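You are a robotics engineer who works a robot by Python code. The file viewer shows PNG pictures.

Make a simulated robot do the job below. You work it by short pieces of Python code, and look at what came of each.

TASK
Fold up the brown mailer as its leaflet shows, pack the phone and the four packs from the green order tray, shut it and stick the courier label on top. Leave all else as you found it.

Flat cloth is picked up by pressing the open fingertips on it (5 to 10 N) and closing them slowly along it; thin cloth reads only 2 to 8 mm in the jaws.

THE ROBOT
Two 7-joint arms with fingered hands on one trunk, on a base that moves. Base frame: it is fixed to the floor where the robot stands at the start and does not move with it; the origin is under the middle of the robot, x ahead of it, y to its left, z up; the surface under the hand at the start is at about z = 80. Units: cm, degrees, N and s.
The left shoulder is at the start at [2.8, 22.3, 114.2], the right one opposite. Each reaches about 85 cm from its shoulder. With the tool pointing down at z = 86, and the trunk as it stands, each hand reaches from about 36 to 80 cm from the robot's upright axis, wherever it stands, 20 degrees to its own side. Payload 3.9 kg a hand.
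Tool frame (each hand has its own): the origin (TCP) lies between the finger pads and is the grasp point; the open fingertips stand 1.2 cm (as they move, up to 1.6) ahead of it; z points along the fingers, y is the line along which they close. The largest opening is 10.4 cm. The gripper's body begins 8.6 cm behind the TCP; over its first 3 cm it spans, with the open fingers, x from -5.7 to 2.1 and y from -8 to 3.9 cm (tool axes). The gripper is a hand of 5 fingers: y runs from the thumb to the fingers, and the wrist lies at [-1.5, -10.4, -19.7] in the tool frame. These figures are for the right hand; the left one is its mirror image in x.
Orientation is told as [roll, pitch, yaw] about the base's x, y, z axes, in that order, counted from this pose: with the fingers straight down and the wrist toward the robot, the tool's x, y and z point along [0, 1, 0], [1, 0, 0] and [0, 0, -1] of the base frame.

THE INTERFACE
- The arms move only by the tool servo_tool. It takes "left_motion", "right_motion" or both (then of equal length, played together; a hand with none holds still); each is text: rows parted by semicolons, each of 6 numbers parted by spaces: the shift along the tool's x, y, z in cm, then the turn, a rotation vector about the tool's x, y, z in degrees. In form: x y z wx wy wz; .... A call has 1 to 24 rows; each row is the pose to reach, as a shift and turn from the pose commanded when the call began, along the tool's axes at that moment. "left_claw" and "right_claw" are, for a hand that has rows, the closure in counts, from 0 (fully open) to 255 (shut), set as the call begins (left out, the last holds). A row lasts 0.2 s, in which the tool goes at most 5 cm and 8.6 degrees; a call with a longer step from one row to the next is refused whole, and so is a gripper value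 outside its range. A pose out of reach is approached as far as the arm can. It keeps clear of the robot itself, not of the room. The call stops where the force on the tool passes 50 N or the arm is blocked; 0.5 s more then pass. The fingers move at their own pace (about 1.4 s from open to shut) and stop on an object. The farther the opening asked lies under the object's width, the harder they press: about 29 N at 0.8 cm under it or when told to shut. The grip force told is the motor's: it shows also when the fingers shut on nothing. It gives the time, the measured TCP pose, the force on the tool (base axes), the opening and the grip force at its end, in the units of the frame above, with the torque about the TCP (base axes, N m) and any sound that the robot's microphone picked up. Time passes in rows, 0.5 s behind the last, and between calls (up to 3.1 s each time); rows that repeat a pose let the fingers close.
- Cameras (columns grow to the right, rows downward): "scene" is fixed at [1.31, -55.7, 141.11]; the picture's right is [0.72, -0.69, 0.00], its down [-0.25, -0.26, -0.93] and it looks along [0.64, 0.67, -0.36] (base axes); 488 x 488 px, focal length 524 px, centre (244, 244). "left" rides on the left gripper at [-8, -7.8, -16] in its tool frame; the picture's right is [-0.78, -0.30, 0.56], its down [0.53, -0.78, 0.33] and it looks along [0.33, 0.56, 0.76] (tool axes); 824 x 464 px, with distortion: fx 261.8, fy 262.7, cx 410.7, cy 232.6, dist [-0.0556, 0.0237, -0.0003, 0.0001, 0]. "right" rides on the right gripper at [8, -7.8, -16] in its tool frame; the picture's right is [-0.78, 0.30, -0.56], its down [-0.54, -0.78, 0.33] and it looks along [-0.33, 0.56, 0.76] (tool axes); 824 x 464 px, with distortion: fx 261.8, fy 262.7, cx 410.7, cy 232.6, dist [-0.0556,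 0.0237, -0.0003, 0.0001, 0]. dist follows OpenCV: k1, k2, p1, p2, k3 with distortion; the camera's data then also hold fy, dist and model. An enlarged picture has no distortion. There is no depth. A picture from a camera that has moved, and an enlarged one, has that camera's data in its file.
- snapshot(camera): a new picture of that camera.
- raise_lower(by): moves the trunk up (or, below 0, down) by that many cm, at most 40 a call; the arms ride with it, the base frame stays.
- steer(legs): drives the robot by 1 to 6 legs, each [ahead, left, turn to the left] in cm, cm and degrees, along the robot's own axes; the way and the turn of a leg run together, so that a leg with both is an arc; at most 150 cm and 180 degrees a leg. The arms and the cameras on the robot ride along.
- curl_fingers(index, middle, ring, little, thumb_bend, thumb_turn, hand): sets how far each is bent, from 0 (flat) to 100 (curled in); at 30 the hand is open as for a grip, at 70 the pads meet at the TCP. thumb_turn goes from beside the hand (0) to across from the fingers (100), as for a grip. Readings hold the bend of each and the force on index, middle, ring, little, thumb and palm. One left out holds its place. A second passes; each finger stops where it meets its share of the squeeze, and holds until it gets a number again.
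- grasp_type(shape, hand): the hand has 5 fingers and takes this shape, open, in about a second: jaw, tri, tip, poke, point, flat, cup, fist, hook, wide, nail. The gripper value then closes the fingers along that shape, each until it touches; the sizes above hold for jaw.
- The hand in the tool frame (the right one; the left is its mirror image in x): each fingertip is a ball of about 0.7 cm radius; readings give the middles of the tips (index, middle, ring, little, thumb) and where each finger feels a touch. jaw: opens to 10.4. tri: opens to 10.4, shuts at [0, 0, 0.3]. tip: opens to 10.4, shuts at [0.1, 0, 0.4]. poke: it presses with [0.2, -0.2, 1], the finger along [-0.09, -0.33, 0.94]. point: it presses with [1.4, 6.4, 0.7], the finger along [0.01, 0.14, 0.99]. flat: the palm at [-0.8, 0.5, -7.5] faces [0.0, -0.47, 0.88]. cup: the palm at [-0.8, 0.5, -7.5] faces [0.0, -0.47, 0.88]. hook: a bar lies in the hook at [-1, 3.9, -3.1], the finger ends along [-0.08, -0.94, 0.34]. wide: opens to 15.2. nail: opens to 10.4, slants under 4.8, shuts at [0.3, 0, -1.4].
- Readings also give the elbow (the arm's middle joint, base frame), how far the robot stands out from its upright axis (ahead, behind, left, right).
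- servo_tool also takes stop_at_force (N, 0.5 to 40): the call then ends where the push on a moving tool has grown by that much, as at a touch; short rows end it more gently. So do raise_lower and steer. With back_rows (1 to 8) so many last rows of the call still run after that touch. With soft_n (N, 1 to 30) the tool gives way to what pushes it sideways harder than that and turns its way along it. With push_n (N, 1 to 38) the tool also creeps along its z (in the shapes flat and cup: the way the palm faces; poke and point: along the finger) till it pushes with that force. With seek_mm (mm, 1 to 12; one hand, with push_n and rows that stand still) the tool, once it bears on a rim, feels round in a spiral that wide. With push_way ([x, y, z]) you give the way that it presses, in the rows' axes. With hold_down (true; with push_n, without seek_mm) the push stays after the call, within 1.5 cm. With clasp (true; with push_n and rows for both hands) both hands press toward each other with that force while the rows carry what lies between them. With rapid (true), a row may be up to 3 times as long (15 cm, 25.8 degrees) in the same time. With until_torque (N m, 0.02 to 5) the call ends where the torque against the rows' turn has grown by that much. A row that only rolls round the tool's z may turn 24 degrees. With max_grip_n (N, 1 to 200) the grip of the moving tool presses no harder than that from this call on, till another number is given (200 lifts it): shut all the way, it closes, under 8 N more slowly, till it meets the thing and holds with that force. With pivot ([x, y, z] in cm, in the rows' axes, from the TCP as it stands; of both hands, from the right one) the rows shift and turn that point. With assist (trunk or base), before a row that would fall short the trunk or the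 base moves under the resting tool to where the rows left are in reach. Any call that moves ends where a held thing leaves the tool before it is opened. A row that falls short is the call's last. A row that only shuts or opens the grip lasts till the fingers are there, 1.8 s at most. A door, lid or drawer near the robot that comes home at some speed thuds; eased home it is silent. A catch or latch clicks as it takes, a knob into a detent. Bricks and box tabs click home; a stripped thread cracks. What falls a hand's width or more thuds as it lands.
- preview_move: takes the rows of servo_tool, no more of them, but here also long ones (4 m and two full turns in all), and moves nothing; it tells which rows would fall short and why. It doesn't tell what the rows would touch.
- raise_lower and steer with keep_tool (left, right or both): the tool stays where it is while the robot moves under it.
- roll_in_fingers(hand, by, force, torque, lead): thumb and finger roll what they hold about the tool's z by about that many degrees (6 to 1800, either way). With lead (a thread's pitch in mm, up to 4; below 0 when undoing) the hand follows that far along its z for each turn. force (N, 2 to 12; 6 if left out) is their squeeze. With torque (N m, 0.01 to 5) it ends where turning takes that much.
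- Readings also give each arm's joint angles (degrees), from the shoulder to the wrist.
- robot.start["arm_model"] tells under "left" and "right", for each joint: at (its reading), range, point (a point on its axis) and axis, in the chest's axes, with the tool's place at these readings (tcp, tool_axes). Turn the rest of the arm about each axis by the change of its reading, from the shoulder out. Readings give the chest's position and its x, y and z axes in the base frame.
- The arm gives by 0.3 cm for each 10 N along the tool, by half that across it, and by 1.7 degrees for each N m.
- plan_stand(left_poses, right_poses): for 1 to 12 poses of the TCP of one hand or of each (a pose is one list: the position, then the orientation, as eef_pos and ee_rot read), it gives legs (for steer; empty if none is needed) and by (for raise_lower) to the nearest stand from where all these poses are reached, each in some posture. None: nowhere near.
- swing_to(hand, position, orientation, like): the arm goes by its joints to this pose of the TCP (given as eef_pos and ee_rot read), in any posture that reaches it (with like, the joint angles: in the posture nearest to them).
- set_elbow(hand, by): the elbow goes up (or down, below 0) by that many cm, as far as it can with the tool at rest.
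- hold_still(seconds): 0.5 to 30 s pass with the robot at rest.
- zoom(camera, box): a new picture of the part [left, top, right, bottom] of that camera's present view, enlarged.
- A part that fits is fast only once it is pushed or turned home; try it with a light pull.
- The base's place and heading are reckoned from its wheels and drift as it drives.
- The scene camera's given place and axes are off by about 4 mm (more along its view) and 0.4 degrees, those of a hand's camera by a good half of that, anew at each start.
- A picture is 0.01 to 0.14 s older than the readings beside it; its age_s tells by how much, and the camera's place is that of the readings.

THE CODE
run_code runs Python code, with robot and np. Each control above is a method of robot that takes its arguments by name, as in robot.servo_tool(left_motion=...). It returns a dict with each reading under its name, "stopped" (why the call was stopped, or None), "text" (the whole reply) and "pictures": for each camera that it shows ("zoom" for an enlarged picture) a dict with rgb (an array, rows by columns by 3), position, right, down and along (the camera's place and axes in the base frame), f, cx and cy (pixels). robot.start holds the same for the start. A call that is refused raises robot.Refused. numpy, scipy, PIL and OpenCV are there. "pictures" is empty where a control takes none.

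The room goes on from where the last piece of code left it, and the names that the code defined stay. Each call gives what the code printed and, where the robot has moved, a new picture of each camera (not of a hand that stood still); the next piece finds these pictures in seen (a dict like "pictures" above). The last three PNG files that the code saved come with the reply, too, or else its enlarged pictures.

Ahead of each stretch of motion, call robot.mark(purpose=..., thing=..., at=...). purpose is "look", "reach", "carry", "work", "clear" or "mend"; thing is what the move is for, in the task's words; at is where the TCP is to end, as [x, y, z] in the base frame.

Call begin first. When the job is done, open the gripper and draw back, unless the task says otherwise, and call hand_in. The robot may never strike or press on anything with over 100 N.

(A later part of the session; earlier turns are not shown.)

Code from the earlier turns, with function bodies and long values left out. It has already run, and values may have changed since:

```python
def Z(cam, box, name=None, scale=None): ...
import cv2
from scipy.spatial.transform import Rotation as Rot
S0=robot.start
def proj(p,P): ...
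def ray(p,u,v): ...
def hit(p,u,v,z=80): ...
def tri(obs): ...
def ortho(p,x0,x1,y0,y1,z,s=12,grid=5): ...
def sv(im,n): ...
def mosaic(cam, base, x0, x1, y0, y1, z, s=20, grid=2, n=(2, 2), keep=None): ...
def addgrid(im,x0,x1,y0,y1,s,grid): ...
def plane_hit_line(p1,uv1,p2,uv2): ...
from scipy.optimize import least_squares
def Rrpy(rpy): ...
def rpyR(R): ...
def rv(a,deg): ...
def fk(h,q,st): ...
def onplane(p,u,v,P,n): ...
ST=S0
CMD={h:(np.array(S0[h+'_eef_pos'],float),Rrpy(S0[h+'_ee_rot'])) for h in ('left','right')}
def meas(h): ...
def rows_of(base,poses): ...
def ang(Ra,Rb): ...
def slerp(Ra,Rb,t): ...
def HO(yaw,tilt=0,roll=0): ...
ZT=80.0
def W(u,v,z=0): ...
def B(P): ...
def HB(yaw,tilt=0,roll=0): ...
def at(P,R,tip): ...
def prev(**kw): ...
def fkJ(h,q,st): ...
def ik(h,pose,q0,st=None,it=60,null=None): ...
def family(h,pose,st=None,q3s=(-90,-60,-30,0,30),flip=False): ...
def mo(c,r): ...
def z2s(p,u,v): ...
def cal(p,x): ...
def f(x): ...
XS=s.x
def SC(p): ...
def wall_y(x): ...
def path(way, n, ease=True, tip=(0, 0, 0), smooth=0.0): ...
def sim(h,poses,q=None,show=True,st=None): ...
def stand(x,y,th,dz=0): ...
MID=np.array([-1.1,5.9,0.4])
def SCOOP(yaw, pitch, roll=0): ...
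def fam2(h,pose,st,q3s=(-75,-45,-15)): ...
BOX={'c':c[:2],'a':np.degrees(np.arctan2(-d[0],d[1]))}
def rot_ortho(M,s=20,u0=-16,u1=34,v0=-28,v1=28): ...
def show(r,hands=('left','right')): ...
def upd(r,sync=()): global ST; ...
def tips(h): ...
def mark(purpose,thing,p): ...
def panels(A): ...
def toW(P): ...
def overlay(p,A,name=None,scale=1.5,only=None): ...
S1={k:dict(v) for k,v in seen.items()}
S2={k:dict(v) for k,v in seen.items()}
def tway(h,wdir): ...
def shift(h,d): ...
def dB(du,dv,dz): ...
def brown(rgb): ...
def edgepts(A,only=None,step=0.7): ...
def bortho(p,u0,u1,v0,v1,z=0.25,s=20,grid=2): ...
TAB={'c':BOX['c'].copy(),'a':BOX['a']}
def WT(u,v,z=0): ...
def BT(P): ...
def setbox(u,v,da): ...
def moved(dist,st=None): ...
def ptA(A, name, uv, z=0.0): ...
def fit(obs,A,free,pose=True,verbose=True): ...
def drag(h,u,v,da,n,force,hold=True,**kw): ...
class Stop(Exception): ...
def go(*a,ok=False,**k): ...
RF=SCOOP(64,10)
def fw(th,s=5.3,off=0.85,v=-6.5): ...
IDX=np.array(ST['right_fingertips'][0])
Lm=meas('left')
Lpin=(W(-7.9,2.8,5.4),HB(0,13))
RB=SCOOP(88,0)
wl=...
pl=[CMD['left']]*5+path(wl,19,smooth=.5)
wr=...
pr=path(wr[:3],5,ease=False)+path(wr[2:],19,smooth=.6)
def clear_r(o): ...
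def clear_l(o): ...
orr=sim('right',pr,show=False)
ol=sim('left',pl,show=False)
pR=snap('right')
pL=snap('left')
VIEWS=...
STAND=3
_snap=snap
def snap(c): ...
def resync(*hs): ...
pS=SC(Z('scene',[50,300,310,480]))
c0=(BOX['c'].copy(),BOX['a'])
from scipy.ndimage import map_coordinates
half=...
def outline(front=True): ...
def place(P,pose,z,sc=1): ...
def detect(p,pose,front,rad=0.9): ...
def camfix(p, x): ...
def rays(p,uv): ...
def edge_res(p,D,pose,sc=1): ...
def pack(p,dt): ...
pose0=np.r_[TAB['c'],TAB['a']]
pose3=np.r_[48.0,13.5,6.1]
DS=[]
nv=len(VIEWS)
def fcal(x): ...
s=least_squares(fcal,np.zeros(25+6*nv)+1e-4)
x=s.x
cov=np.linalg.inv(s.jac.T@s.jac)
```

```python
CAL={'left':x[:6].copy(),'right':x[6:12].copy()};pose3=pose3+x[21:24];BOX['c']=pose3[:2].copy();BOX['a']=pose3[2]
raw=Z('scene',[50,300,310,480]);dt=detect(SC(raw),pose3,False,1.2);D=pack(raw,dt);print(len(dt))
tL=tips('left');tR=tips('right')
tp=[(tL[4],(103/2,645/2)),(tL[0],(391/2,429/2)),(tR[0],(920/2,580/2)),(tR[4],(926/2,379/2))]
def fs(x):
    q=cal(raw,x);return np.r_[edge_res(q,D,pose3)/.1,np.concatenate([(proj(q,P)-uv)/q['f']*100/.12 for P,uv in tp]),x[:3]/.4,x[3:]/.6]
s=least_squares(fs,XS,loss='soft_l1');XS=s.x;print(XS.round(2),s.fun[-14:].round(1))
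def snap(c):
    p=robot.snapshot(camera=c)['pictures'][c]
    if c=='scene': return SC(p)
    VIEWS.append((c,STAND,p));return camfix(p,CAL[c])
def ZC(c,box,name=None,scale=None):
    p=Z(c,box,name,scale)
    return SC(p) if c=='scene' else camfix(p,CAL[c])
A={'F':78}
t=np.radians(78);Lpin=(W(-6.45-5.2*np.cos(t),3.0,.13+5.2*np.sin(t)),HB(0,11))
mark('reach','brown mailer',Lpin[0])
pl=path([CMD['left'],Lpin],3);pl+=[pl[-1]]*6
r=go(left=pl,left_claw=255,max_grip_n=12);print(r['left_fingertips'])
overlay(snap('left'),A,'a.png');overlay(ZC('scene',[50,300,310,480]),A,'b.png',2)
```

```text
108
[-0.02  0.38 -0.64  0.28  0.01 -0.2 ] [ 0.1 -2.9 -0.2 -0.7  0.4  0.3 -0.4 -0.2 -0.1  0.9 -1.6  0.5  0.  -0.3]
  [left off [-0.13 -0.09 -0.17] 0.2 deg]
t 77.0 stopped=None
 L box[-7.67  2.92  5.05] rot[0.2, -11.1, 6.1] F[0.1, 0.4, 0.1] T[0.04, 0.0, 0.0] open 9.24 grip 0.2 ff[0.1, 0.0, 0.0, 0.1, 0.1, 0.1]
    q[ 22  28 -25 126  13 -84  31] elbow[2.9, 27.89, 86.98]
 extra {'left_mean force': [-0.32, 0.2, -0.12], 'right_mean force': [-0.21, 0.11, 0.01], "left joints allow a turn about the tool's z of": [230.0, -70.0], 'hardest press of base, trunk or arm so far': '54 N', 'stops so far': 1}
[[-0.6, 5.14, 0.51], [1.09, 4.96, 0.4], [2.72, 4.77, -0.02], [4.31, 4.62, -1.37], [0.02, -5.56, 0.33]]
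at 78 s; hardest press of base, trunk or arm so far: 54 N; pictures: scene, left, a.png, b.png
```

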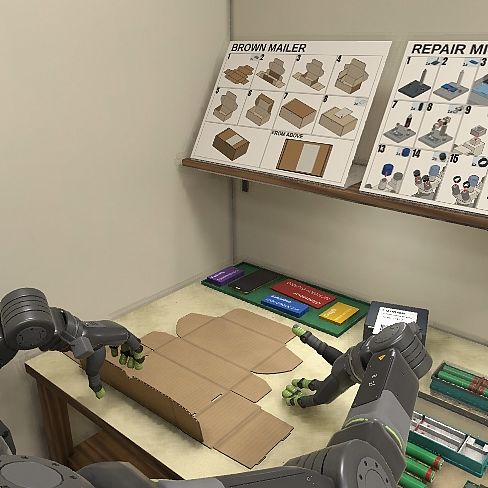

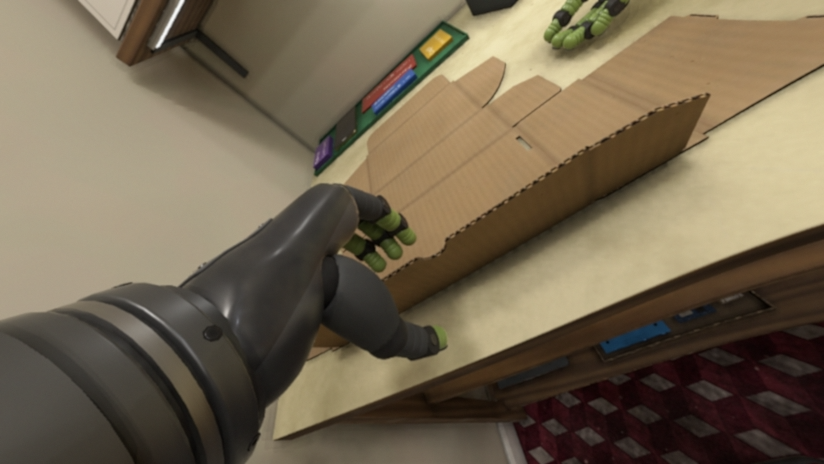

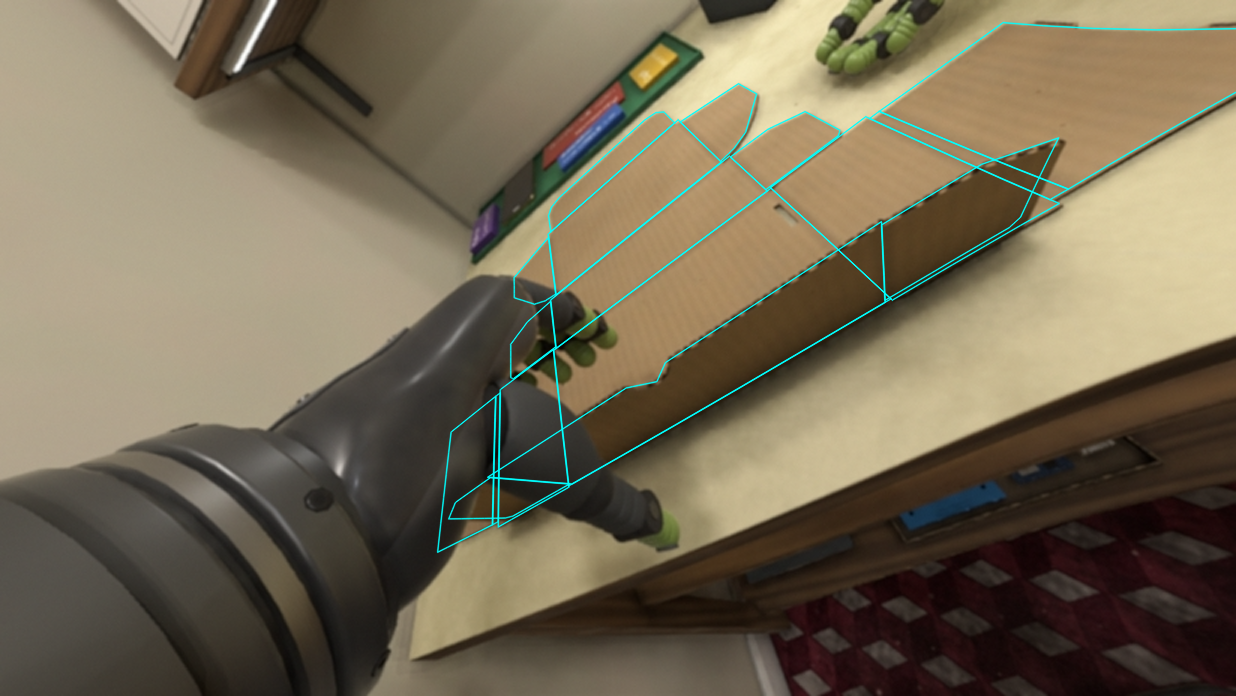

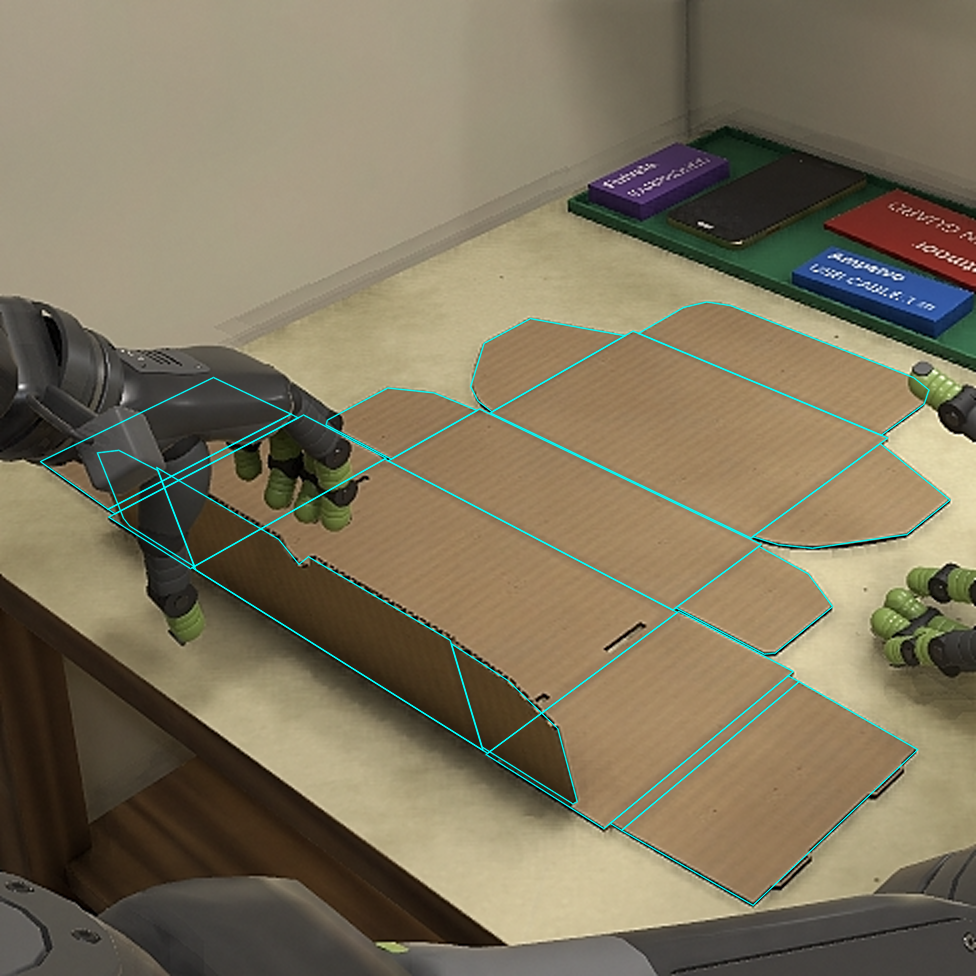

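```python
for k in range(3):
    r=go(left=[CMD['left']],left_claw=255,max_grip_n=18,quiet=True)
    print(r['t'],r['left_opening'],r['left_grip_force'],r['left_finger forces'])
    if r['left_grip_force']>8: break
show(r,['left']);print(r['left_fingertips'])
overlay(snap('left'),A,'a.png')
```

```text
80.7 0.02 17.8 [8.6, 5.6, 2.0, 0.0, 16.3, 0.0]
t 80.7 stopped=None
 L box[-7.66  2.91  5.04] rot[0.3, -11.1, 6.0] F[-1.3, 0.3, -0.4] T[0.11, 0.0, -0.04] open 0.02 grip 17.8 ff[8.6, 5.6, 2.0, 0.0, 16.3, 0.0]
    q[ 22  28 -25 126  13 -83  31] elbow[2.9, 27.89, 86.98]
 extra {'left_mean force': [-0.02, -0.05, -0.06], 'left_touch': [[-0.62, -0.02, 0.33], [1.14, -0.23, 0.46], [2.71, -0.35, 0.13], None, [0.07, -0.43, 0.27]], 'right_mean force': [0.25, 0.18, 0.03], "left joints allow a turn about the tool's z of": [230.0, -70.0], 'hardest press of base, trunk or arm so far': '54 N', 'stops so far': 1}
[[-0.61, 0.47, 0.39], [1.21, 0.23, 0.37], [2.63, 0.13, -0.01], [4.31, 0.23, -1.23], [-0.03, -0.95, 0.24]]
at 81 s; hardest press of base, trunk or arm so far: 54 N; pictures: scene, left, a.png
```

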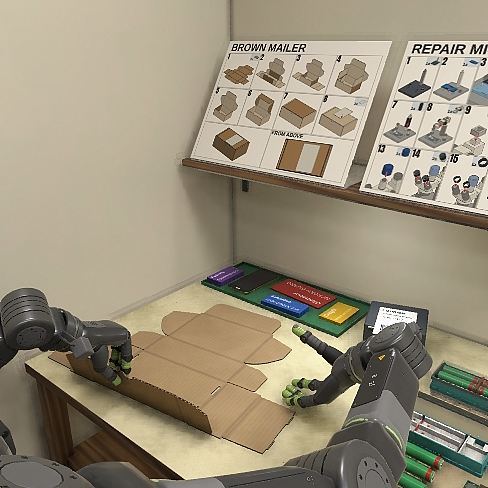

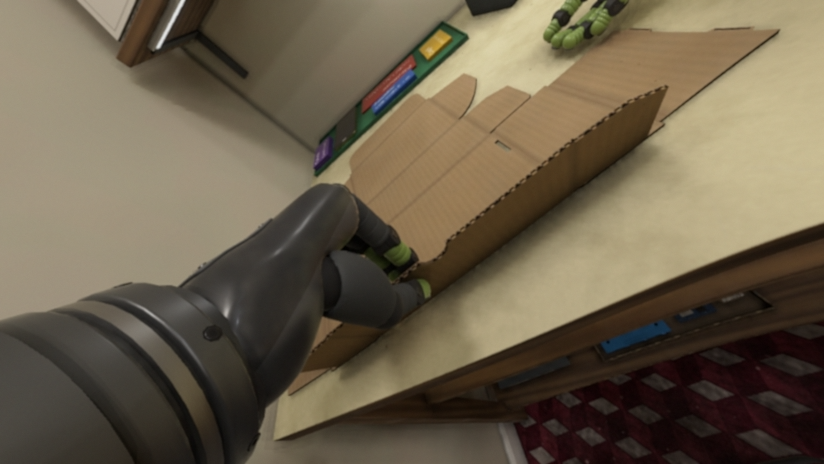

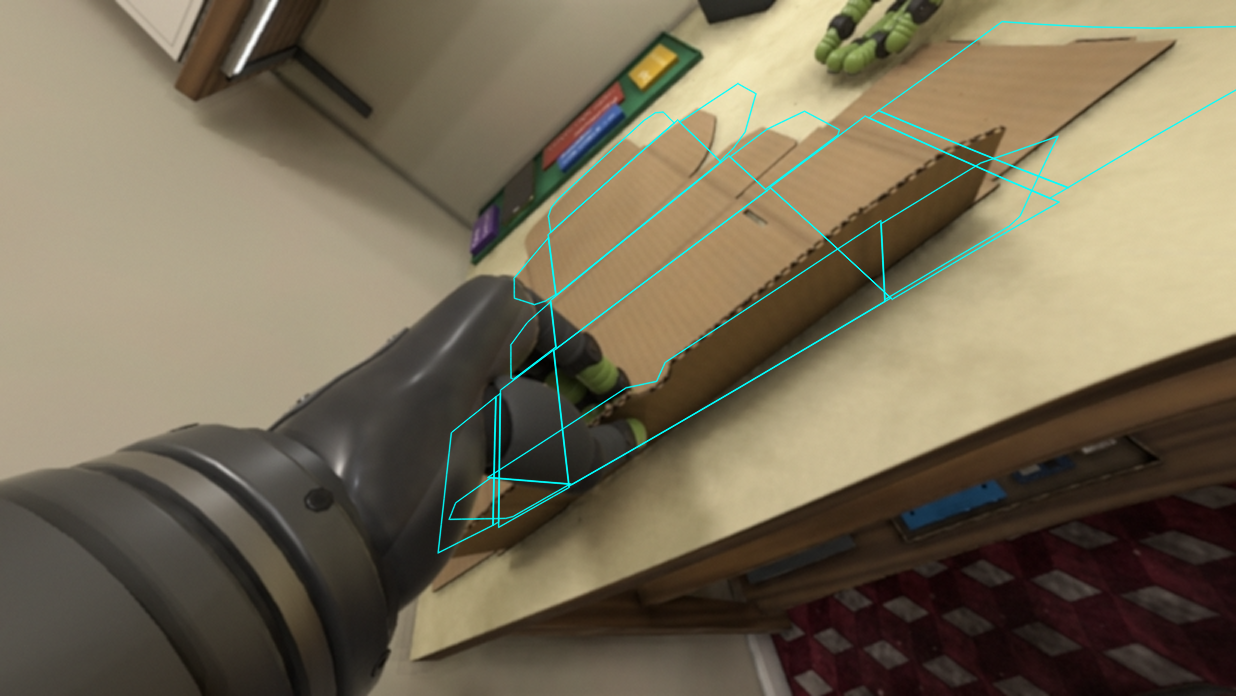

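```python
Lup=(W(-6.6,2.9,13.3),HB(-8,6))
pl=path([CMD['left'],(W(-7.5,2.9,7),HB(-5,10)),Lup],9,smooth=.3)
o=sim('left',pl,show=False);print(clear_l(o),o[-1][0].round())
mark('work','brown mailer',Lup[0])
r=go(left=pl)
pS=ZC('scene',[190,300,330,440],'a.png',2);overlay(snap('right'),A,'b.png');zr=ZC('right',[300,150,520,290],'c.png',1.3)
```

```text
10.91348130320933 [ 38.  29. -22. 123.  32. -97.  24.]
  [left off [-0.18 -0.02 -0.24] 0.2 deg]
t 83.1 stopped=None
 L box[-6.78  2.9  13.06] rot[0.0, -6.0, -2.0] F[0.5, 1.1, -0.5] T[0.02, 0.02, -0.03] open 0.02 grip 18.0 ff[10.0, 5.7, 1.4, 0.0, 17.2, 0.0]
    q[ 38  28 -22 124  32 -98  24] elbow[10.15, 29.77, 91.18]
 extra {'left_touch': [[-0.73, -0.02, 0.38], [1.11, -0.21, 0.45], [2.65, -0.35, -0.03], None, [-0.01, -0.42, 0.3]], "left joints allow a turn about the tool's z of": [210.0, -30.0], 'hardest press of base, trunk or arm so far': '54 N', 'stops so far': 1}
at 83 s; hardest press of base, trunk or arm so far: 54 N; pictures: scene, left, a.png, b.png, c.png
```

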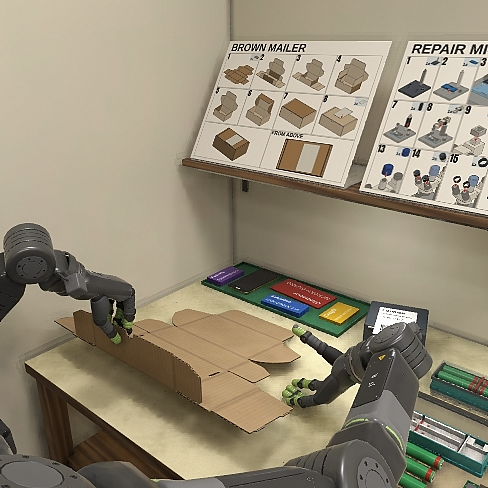

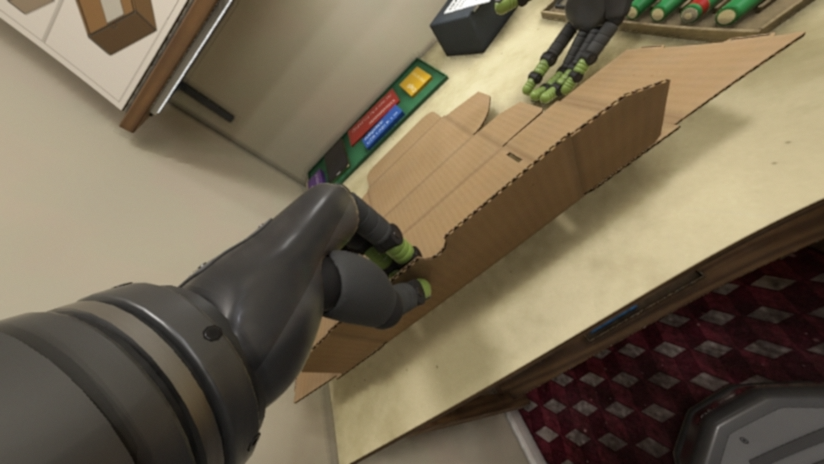

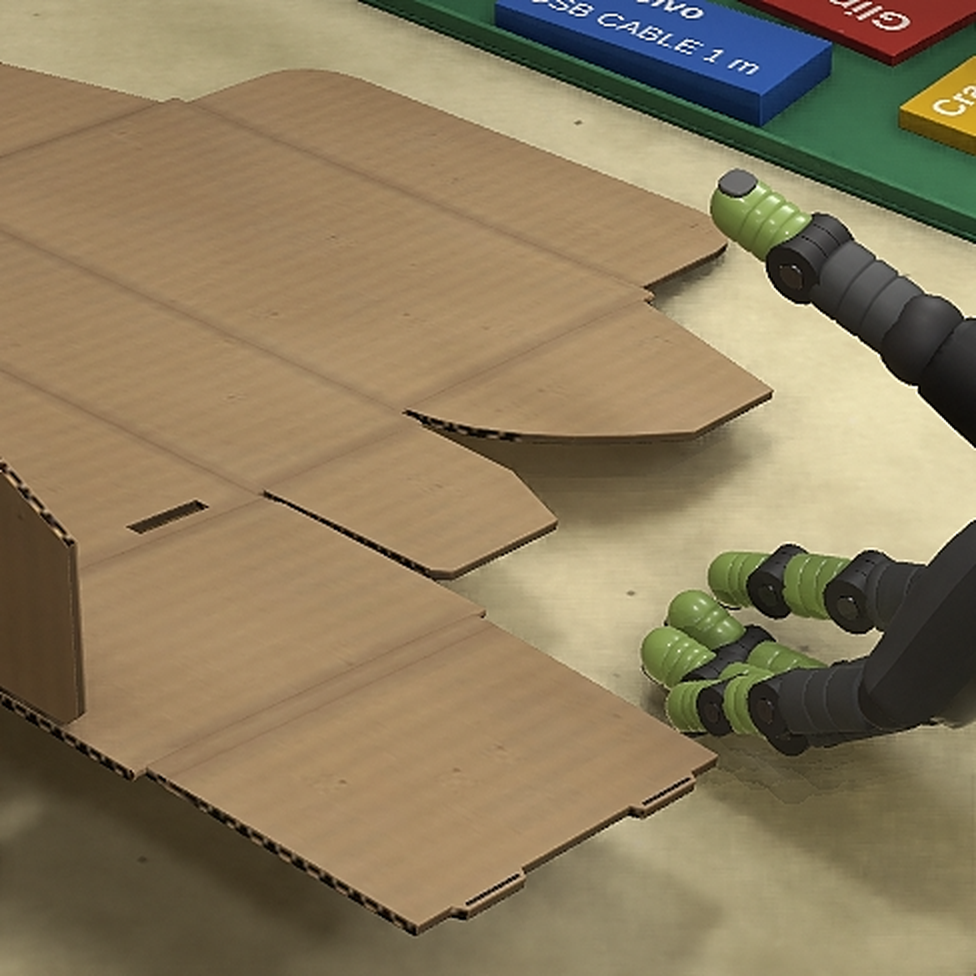

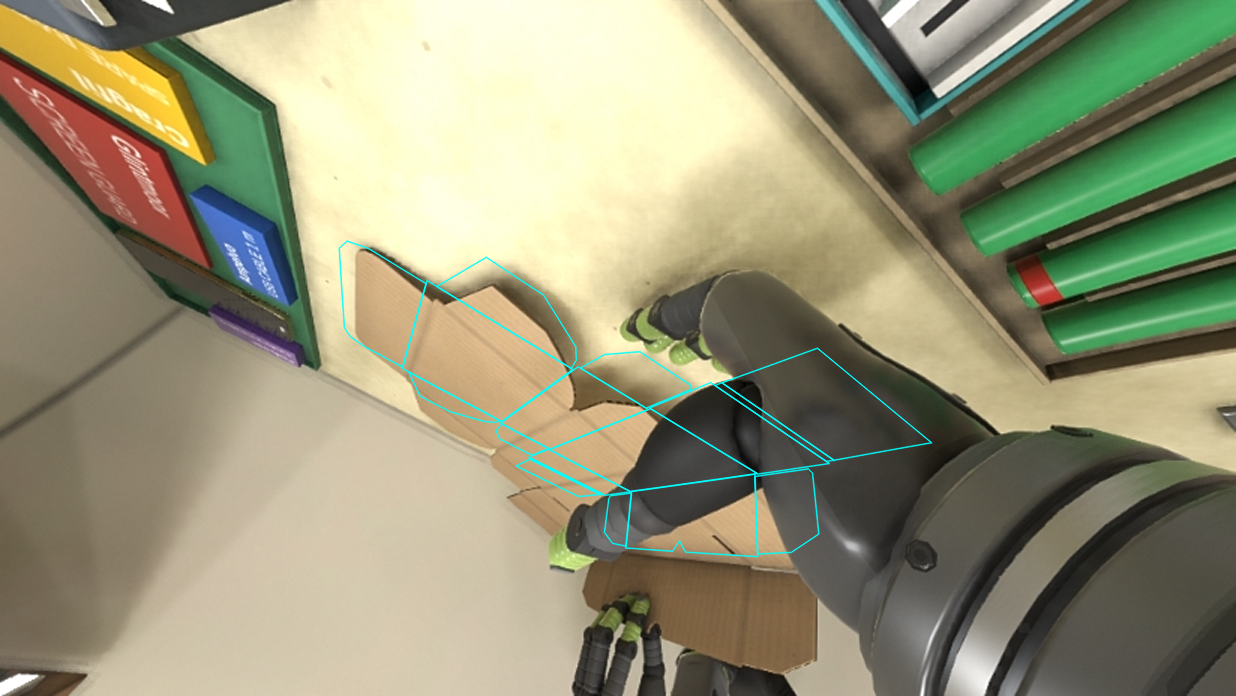

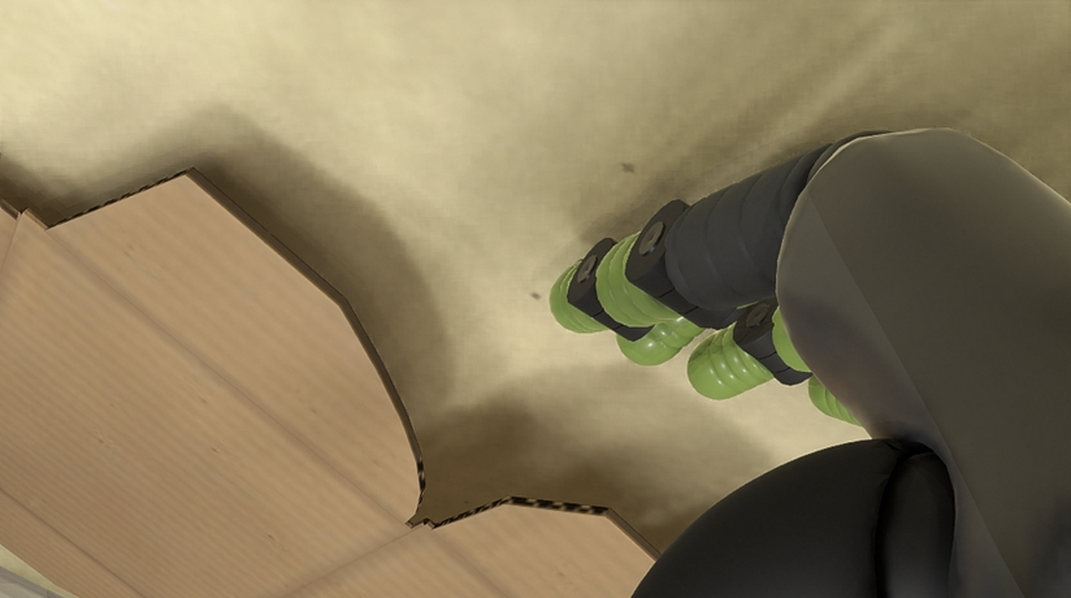

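```python
pL=snap('left')
for nm,o in [('ear 11.65,-16.45',[(pS,278,261),(zr,608/1.3,512/1.3)]),('ear 13,-13.9',[(pS,255,234),(zr,512/1.3,502/1.3)]),('dust 19,-15.85',[(pS,697/2,431/2),(zr,343/1.3,303/1.3)]),('dust 23',[(pS,772/2,393/2),(zr,188/1.3,173/1.3)]),('lid corner',[(pS,404/2,411/2),(zr,408/1.3,524/1.3)]),('side front',[(pS,418/2,927/2),(pL,804,33)]),('slot',[(pS,168/2,516/2),(pL,514,157)])]:
    X,e=tri(o);print(nm,B(X).round(2),e)
print(B(tips('right')).round(2))
```

```text
ear 11.65,-16.45 [ 10.59 -16.79   4.04] [0.09, 0.09]
ear 13,-13.9 [ 11.84 -14.35   3.84] [0.19, 0.19]
dust 19,-15.85 [ 17.77 -16.29   2.78] [0.12, 0.12]
dust 23 [ 21.76 -16.12   1.94] [0.08, 0.08]
lid corner [ 12.57 -10.07   3.57] [0.07, 0.07]
side front [ -6.56 -25.84   7.49] [0.19, 0.19]
slot [  2.44 -10.56   5.92] [0.11, 0.11]
[[ 14.15 -19.99   1.86]
 [ 12.47 -19.89   1.57]
 [ 10.84 -20.25   1.57]
 [  9.16 -22.05   1.83]
 [ 13.7  -20.1   13.49]]
at 83 s; hardest press of base, trunk or arm so far: 54 N; pictures: none, as the robot has not moved
```

```python
RB1=SCOOP(89,-13)
pr=path([CMD['right'],at(W(13.0,-17,1.8),SCOOP(88,-9),MID),at(W(13.3,-9.2,1.95),RB1,MID)],8,smooth=.2)
o=sim('right',pr,show=False);print(clear_r(o),o[-1][0].round(),o[-1][1])
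mark('reach','brown mailer',pr[-1][0])
r=go(right=pr,stop_at_force=6) if False else go(right=pr)
print(B(tips('right')).round(2))
pS=ZC('scene',[190,300,330,440],'a.png',2)
```

```text
21.253078102833143 [ 69.   2. -30.  14. -83.  73. -97.] 0.671880612183418
  [right resynced; off by [ 0.08 -1.36  0.21]]
t 85.1 stopped=None
 R box[ 14.3  -12.29   7.82] rot[179.4, 78.3, 94.6] F[0.9, -1.5, 8.2] T[-0.44, 0.04, 0.02] open 10.38 grip 0.1 ff[0.0, 8.5, 0.0, 0.1, 0.0, 0.0]
    q[ 72   1 -25   8 -88  75 -99] elbow[36.07, -25.31, 103.4]
 extra {'left_touch': [[-0.57, 0.12, 0.43], [1.02, -0.16, 0.42], [2.58, -0.52, -0.19], None, [0.14, -0.24, 0.28]], 'right_touch': [None, [-1.04, 7.05, -4.24], None, None, None], 'right hand out of reach, approached as far as the arm can': 'row 7 (row 7: the arm is stretched; short by 0.4 cm and 0.0 degrees)', "right joints allow a turn about the tool's z of": [0.0, 0.0], 'hardest press of base, trunk or arm so far': '54 N', 'stops so far': 1}
[[ 14.91 -10.85   2.09]
 [ 13.26 -10.75   2.21]
 [ 11.59 -11.06   2.02]
 [  9.96 -12.92   1.89]
 [ 14.33 -13.27  13.77]]
at 85 s; hardest press of base, trunk or arm so far: 54 N; pictures: scene, right, a.png
```

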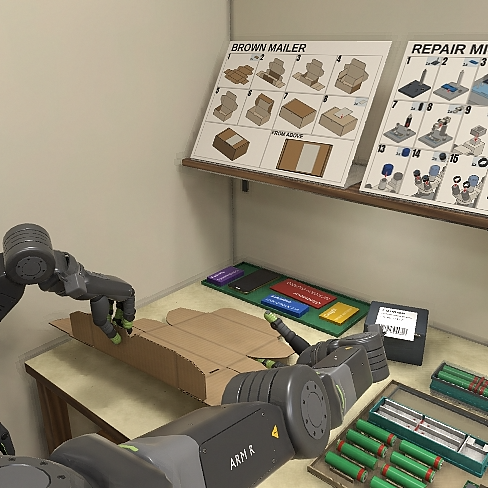

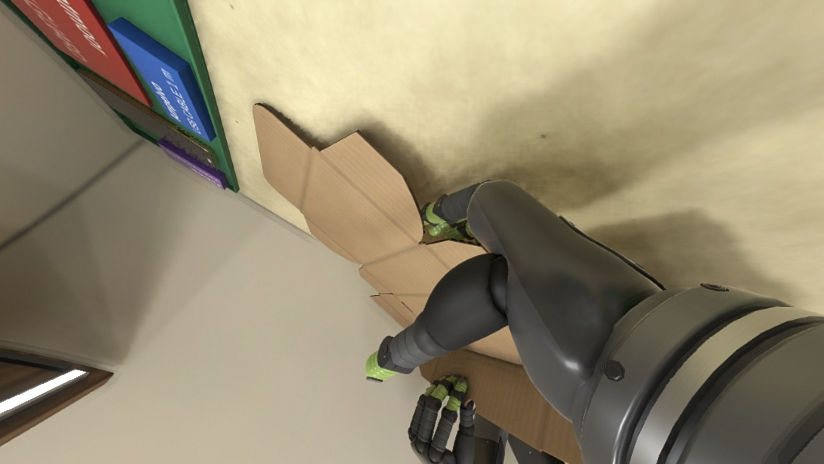

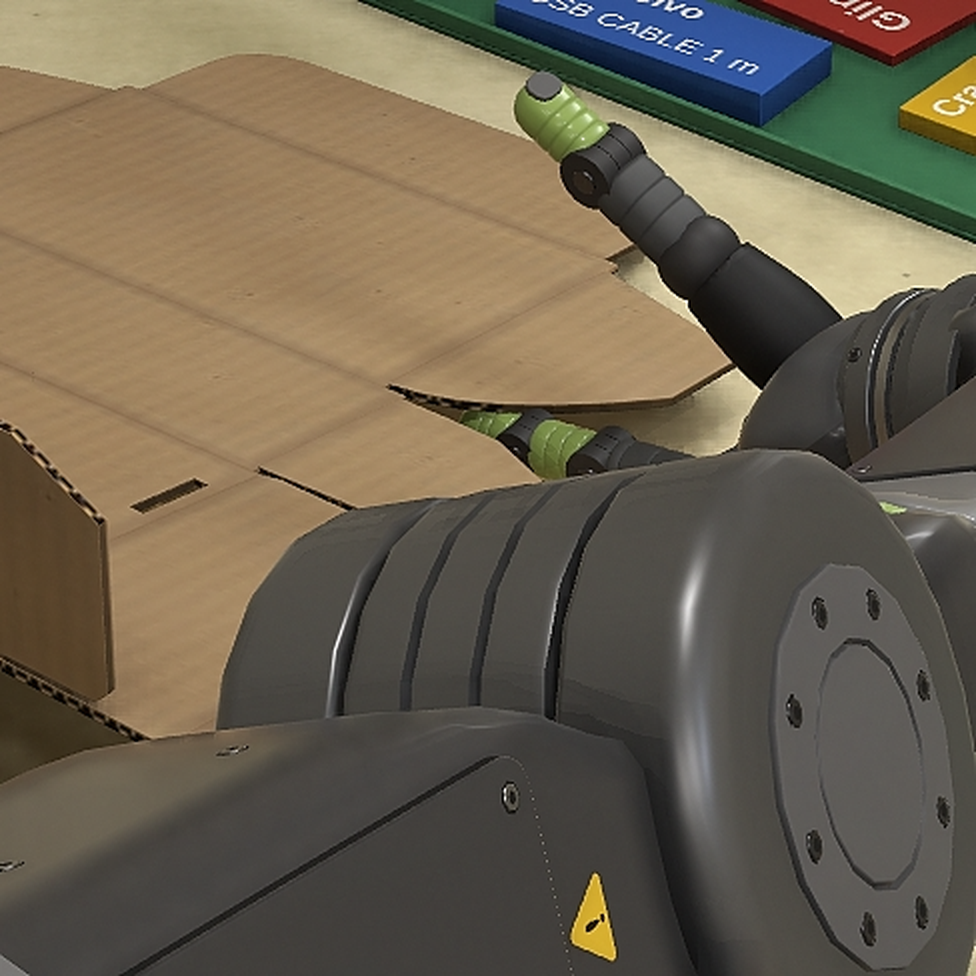

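```python
MCP=np.array([[0.9,3.1,-7.9],[-1.1,3.2,-8.1],[-3,3,-8.1],[-4.7,2.5,-8.5]]);LEN=np.array([[4.3,2.45,1.85],[4.9,2.65,1.95],[4.7,2.55,1.85],[3.6,2.1,1.75]])
def chain(base,L,tip,sgn=1,k=.75):
    d=np.array(tip)[1:]-base[1:];D=min(np.linalg.norm(d),L.sum()-1e-3)
    f=lambda b:np.cumsum([[l*np.sin(-a*sgn),l*np.cos(a)] for l,a in zip(L,(0,b,b*(1+k)))],0)
    lo,hi=0,1.9
    for _ in range(20):
        m=(lo+hi)/2
        if np.linalg.norm(f(m)[-1])>D: lo=m
        else: hi=m
    c=f(lo);a=np.arctan2(d[0],d[1])-np.arctan2(c[-1,0],c[-1,1]);Rm=np.array([[np.cos(a),np.sin(a)],[-np.sin(a),np.cos(a)]]);c=c@Rm.T+base[1:]
    fr=np.cumsum(L)/L.sum();return [base]+[np.r_[base[0]+(tip[0]-base[0])*fr[i],c[i]] for i in range(2)]+[np.array(tip,float)]
def handS(h,tp=None):
    tp=np.array(ST[h+'_fingertips'] if tp is None else tp,float).copy()
    if h=='left': tp[:,0]*=-1
    S=[]
    def cap(nm,a,b,ra,rb,n=4):
        for t in np.linspace(0,1,n): S.append((nm,np.array(a)+(np.array(b)-np.array(a))*t,ra+(rb-ra)*t))
    for i,nm in enumerate(('index','middle','ring','little')):
        c=chain(MCP[i],LEN[i],tp[i]);cap(nm+'P',c[0],c[1],1.0,.85,5);cap(nm+'M',c[1],c[2],.85,.78,3);cap(nm,c[2],c[3],.78,.72,3)
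    c=chain(np.array([0,-2.3,-9.1]),np.array([4.4,3.4,2.15]),tp[4],-1,.6);cap('thumbB',c[0],c[1],1.35,1.1,5);cap('thumbM',c[1],c[2],1.05,.92,4);cap('thumb',c[2],c[3],.9,.78,3)
    for x in (0.8,-1.6,-4.2):
        cap('palm',[x,2.5,-8.5],[x*.75-.3,-3.8,-12.2],1.45,2.0,6)
    cap('ring',[-1.5,-5.5,-13.3],[-1.5,-7.2,-15.5],3.2,3.2,2);cap('wrist',[-1.5,-10.4,-19.7],[-1.5,-10.4,-19.7],5.8,5.8,1);cap('cam',[8.3,-8.3,-17],[8.3,-8.3,-17],2.4,2.4,1);cap('cam',[3,-8,-17],[6,-8,-17],1,1,3)
    P=np.array([s[1] for s in S])
    if h=='left': P[:,0]*=-1
    return [s[0] for s in S],P,np.array([s[2] for s in S])
def polydist(X,P):
    n=np.cross(P[1]-P[0],P[2]-P[1]);n/=np.linalg.norm(n);e1=(P[1]-P[0])/np.linalg.norm(P[1]-P[0]);e2=np.cross(n,e1)
    Q=np.c_[(P-P[0])@e1,(P-P[0])@e2].astype(np.float32);Y=np.c_[(X-P[0])@e1,(X-P[0])@e2];hh=(X-P[0])@n
    d=np.array([max(0,-cv2.pointPolygonTest(Q,(float(a),float(b)),True)) for a,b in Y]);return np.hypot(d,hh)
def clash(h,pose,A,tp=None,thr=0.5,skip=()):
    nm,P,r=handS(h,tp);X=B(pose[0]+P@pose[1].T);out={}
    for n,Q in panels(A).items():
        if n in skip: continue
        Q=Q-[0,0,.07]
        if np.linalg.norm(X-Q.mean(0),axis=1).min()>18: continue
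        d=polydist(X,Q)-r-.13
        for i in np.where(d<thr)[0]: out[(n,nm[i])]=min(out.get((n,nm[i]),9),d[i])
    for i in np.where((X[:,2]-r<thr)&(BT(pose[0]+P@pose[1].T)[:,0]+r>-16))[0]: out[('table',nm[i])]=min(out.get(('table',nm[i]),9),X[i,2]-r[i])
    return ' '.join('%s/%s %.1f'%(*k,v) for k,v in out.items())
BOX0=dict(BOX);BOX['c']=W(-2.5,-2.0)[:2]
def bw(th,s,v,phi,pitch,lag=0,off=.85):
    t=np.radians(th);P=W(6.45+s*np.cos(t)+off*np.sin(t),v,.13+s*np.sin(t)-off*np.cos(t))
    return at(P,rv(dB(0,-1,0),th-lag)@SCOOP(90+phi,pitch),MID)
tR=np.array(ST['right_fingertips']);tR[4]=[0,-1.6,.35]
SW=[(28,7.3,-9,-6,-13,12),(40,7.2,-9,-2,-18,8),(55,7,-9,5,-21,6),(70,6.8,-9,13,-22,6),(85,6.6,-9,20,-23,6),(100,6.5,-9,25,-23,7),(118,6.5,-9,30,-23,9),(135,6.5,-9,33,-23,12)]
for a in SW: print(a,'|',clash('right',bw(*a),{'F':78,'B':a[0]},tR,.4))
o=sim('right',[bw(*a) for a in SW]);print(clear_r(o))
tW=np.array([[-0.62,8.33,-1.56],[1.13,8.32,-1.27],[2.81,8.4,-1.72],[4.46,7.57,-3.58],[-0.04,-8.32,-1.58]])
for u0,tl in((-1.5,-8),(-2,-10),(-2.5,-5)):
    Lh=at(W(u0,2.5,.95),HB(0,tl,3),tW[0]);print(u0,tl,clash('left',Lh,{'F':78,'B':135},tW,.8))
```

```text
(28, 7.3, -9, -6, -13, 12) | B/middle -0.0 B/ring -0.3 B/little -0.3 lid/index 0.4 lid/middle -0.1 eBR/middleP 0.2 eBR/ringP -0.9 eBR/ringM 0.4 eBR/ring 0.2 eBR/littleP -0.9 eBR/littleM -0.9 eBR/little -0.5 dR/indexP -0.0 dR/indexM -0.0 dR/index 0.1 dR/middle 0.2 table/ringP 0.4 table/ringM 0.4
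(40, 7.2, -9, -2, -18, 8) | B/middle -0.0 B/ring -0.1 B/little 0.2 lid/index 0.3 lid/middle -0.1 eBR/ringP -0.2 eBR/ring 0.4 eBR/littleP -0.6 eBR/littleM -0.0 eBR/little 0.0 eBR/palm 0.4 dR/indexP 0.2 dR/indexM 0.2 dR/index 0.2 dR/middle 0.2
(55, 7, -9, 5, -21, 6) | B/middle -0.1 B/ring -0.0 lid/index 0.2 lid/middle -0.1 eBR/littleP 0.1 eBR/little 0.3 dR/indexP 0.4 dR/indexM 0.3 dR/index 0.3 dR/middle 0.2
(70, 6.8, -9, 13, -22, 6) | B/middle -0.1 B/ring 0.0 lid/index 0.2 lid/middle -0.0 eBR/ring 0.3 eBR/little 0.4 dR/indexM 0.4 dR/index 0.3 dR/middle 0.2
(85, 6.6, -9, 20, -23, 6) | B/middle -0.1 B/ring 0.0 lid/index 0.2 lid/middle 0.0 eBR/ring 0.2 dR/index 0.4 dR/middle 0.3
(100, 6.5, -9, 25, -23, 7) | B/middle -0.1 B/ring 0.0 lid/index 0.3 lid/middle 0.1 eBR/ring 0.1 dR/middle 0.4
(118, 6.5, -9, 30, -23, 9) | B/middle -0.1 B/ring -0.0 lid/index 0.3 lid/middle 0.1 eBR/ring 0.0 eBR/little 0.4 dR/middle 0.4 dR/palm 0.4
(135, 6.5, -9, 33, -23, 12) | B/middle -0.1 B/ring -0.1 lid/index 0.4 lid/middle 0.1 eBR/ring -0.0 eBR/little 0.3 dR/middle 0.4
  r 0 [ 46.  12. -25.  60. -93.  61. -87.] err 0.0 elbow [ 29. -33.  91.] wrist [ 57. -20.  93.] 
  r 1 [  43.   12.  -22.   61.  -88.   62. -108.] err 0.0 elbow [ 28. -33.  90.] wrist [ 56. -21.  91.] 
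  r 2 [  42.   13.  -22.   64.  -86.   64. -126.] err 0.0 elbow [ 28. -34.  90.] wrist [ 56. -21.  92.] 
  r 3 [  41.   15.  -24.   71.  -90.   65. -134.] err 0.0 elbow [ 28. -35.  90.] wrist [ 54. -21.  94.] 
  r 4 [  39.   18.  -26.   80.  -96.   62. -141.] err 0.0 elbow [ 27. -37.  89.] wrist [ 52. -21.  96.] 
  r 5 [  35.   21.  -28.   91. -104.   56. -145.] err 0.0 elbow [ 25. -39.  88.] wrist [ 48. -20.  96.] 
  r 6 [  28.   23.  -31.  101. -116.   48. -149.] err 0.0 elbow [ 22. -41.  87.] wrist [ 42. -20.  95.] 
  r 7 [  21.   24.  -32.  106. -126.   38. -156.] err 0.0 elbow [ 19. -42.  85.] wrist [ 38. -20.  93.] 
12.655793497154335
-1.5 -8 base/index -0.0 base/middle -0.2 base/ring 0.3 F/palm 0.7 tuck/ring 0.1 tuck/wrist 0.6 table/index 0.2 table/middle 0.0 table/ring 0.6
-2 -10 base/index -0.0 base/middle -0.2 base/ring 0.3 F/palm 0.7 tuck/ring -0.1 tuck/wrist 0.7 table/index 0.2 table/middle 0.0 table/ring 0.6
-2.5 -5 base/index -0.0 base/middle -0.2 base/ring 0.3 F/indexP -0.1 F/middleP 0.2 F/ringP 0.2 F/littleP 0.4 F/palm -0.2 table/index 0.2 table/middle 0.0 table/ring 0.6
at 85 s; hardest press of base, trunk or arm so far: 54 N; pictures: none, as the robot has not moved
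```

```python
def check(left=None,right=None):
    out={}
    for h,ps in (('left',left),('right',right)):
        if ps is None: continue
        o=sim(h,ps,show=False);e=max(x[1] for x in o);c=clear_l(o) if h=='left' else clear_r(o);out[h]=o
        print('  check',h,'err %.2f clear %.1f'%(e,c),'q',o[-1][0].round().astype(int),'elbow',o[-1][2][3].round())
        assert e<0.3 and c>(8.3 if h=='left' else 9.0),'check failed'
    t=prev(**{h:ps for h,ps in (('left',left),('right',right)) if ps is not None}).split('\n')[0]
    assert t.startswith('every'),t
    return out
resync('left','right')
Ldn=(W(-7.8,2.9,5.15),HB(-9,12))
pl=path([CMD['left'],Ldn],10)
R1=bw(*SW[0]);pr=path([CMD['right'],(CMD['right'][0]+dB(-.5,0,.5),CMD['right'][1]),R1],10,smooth=.2)
check(left=pl)
o=sim('right',pr);print(prev(left=pl,right=pr).split('\n')[0])
mark('work','brown mailer',Ldn[0])
r=go(left=pl,right=pr)
pS=ZC('scene',[60,290,340,470]);overlay(pS,{'F':78},'a.png',2);overlay(snap('left'),{'F':78},'b.png')
```

```text
check left err 0.02 clear 10.8 q [ 18  31 -25 130  19 -80  26] elbow [ 1. 29. 87.]
  r 0 [ 67.   4. -26.  21. -89.  75. -93.] err 0.0 elbow [ 35. -27. 101.] wrist [ 64. -19.  94.] 
  r 2 [ 60.   7. -26.  35. -90.  72. -88.] err 0.0 elbow [ 34. -29.  97.] wrist [ 62. -19.  94.] 
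  r 4 [ 54.   9. -26.  46. -91.  68. -86.] err 0.0 elbow [ 32. -31.  95.] wrist [ 60. -19.  94.] 
  r 6 [ 50.  11. -26.  53. -92.  65. -86.] err 0.0 elbow [ 31. -32.  93.] wrist [ 58. -19.  94.] 
  r 8 [ 47.  12. -25.  59. -93.  62. -86.] err 0.0 elbow [ 30. -33.  92.] wrist [ 57. -20.  93.] 
  r 9 [ 46.  12. -25.  60. -93.  61. -87.] err 0.0 elbow [ 29. -33.  91.] wrist [ 57. -20.  93.] 
every row is in reach
  [left off [-0.03 -0.12  0.04] 0.0 deg]
  [right off [-0.14  0.01 -0.45] 0.1 deg]
t 87.7 stopped=None
 L box[-7.85  2.78  5.19] rot[0.0, -12.0, -2.8] F[0.0, -0.5, 2.0] T[0.0, -0.05, 0.03] open 0.02 grip 18.2 ff[10.7, 6.4, 0.6, 0.0, 17.6, 0.1]
    q[ 18  31 -25 130  18 -80  26] elbow[1.31, 28.89, 86.99]
 R box[ 12.47 -10.8    8.05] rot[132.0, 68.4, 43.9] F[-0.1, 0.2, -0.9] T[-0.03, 0.0, 0.02] open 10.07 grip 0.1 ff[0.7, 0.0, 0.1, 0.0, 0.0, 0.1]
    q[ 46  14 -30  61 -89  58 -87] elbow[29.63, -34.24, 91.52]
 extra {'left_touch': [[-0.66, 0.1, 0.43], [1.05, -0.14, 0.45], [2.61, -0.62, -0.12], None, [0.05, -0.43, 0.17]], 'right_touch': [[0.63, 4.37, 0.63], None, None, None, None], "left joints allow a turn about the tool's z of": [240.0, -80.0], "right joints allow a turn about the tool's z of": [40.0, -60.0], 'hardest press of base, trunk or arm so far': '54 N', 'stops so far': 1}
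at 88 s; hardest press of base, trunk or arm so far: 54 N; pictures: scene, right, left, a.png, b.png
```

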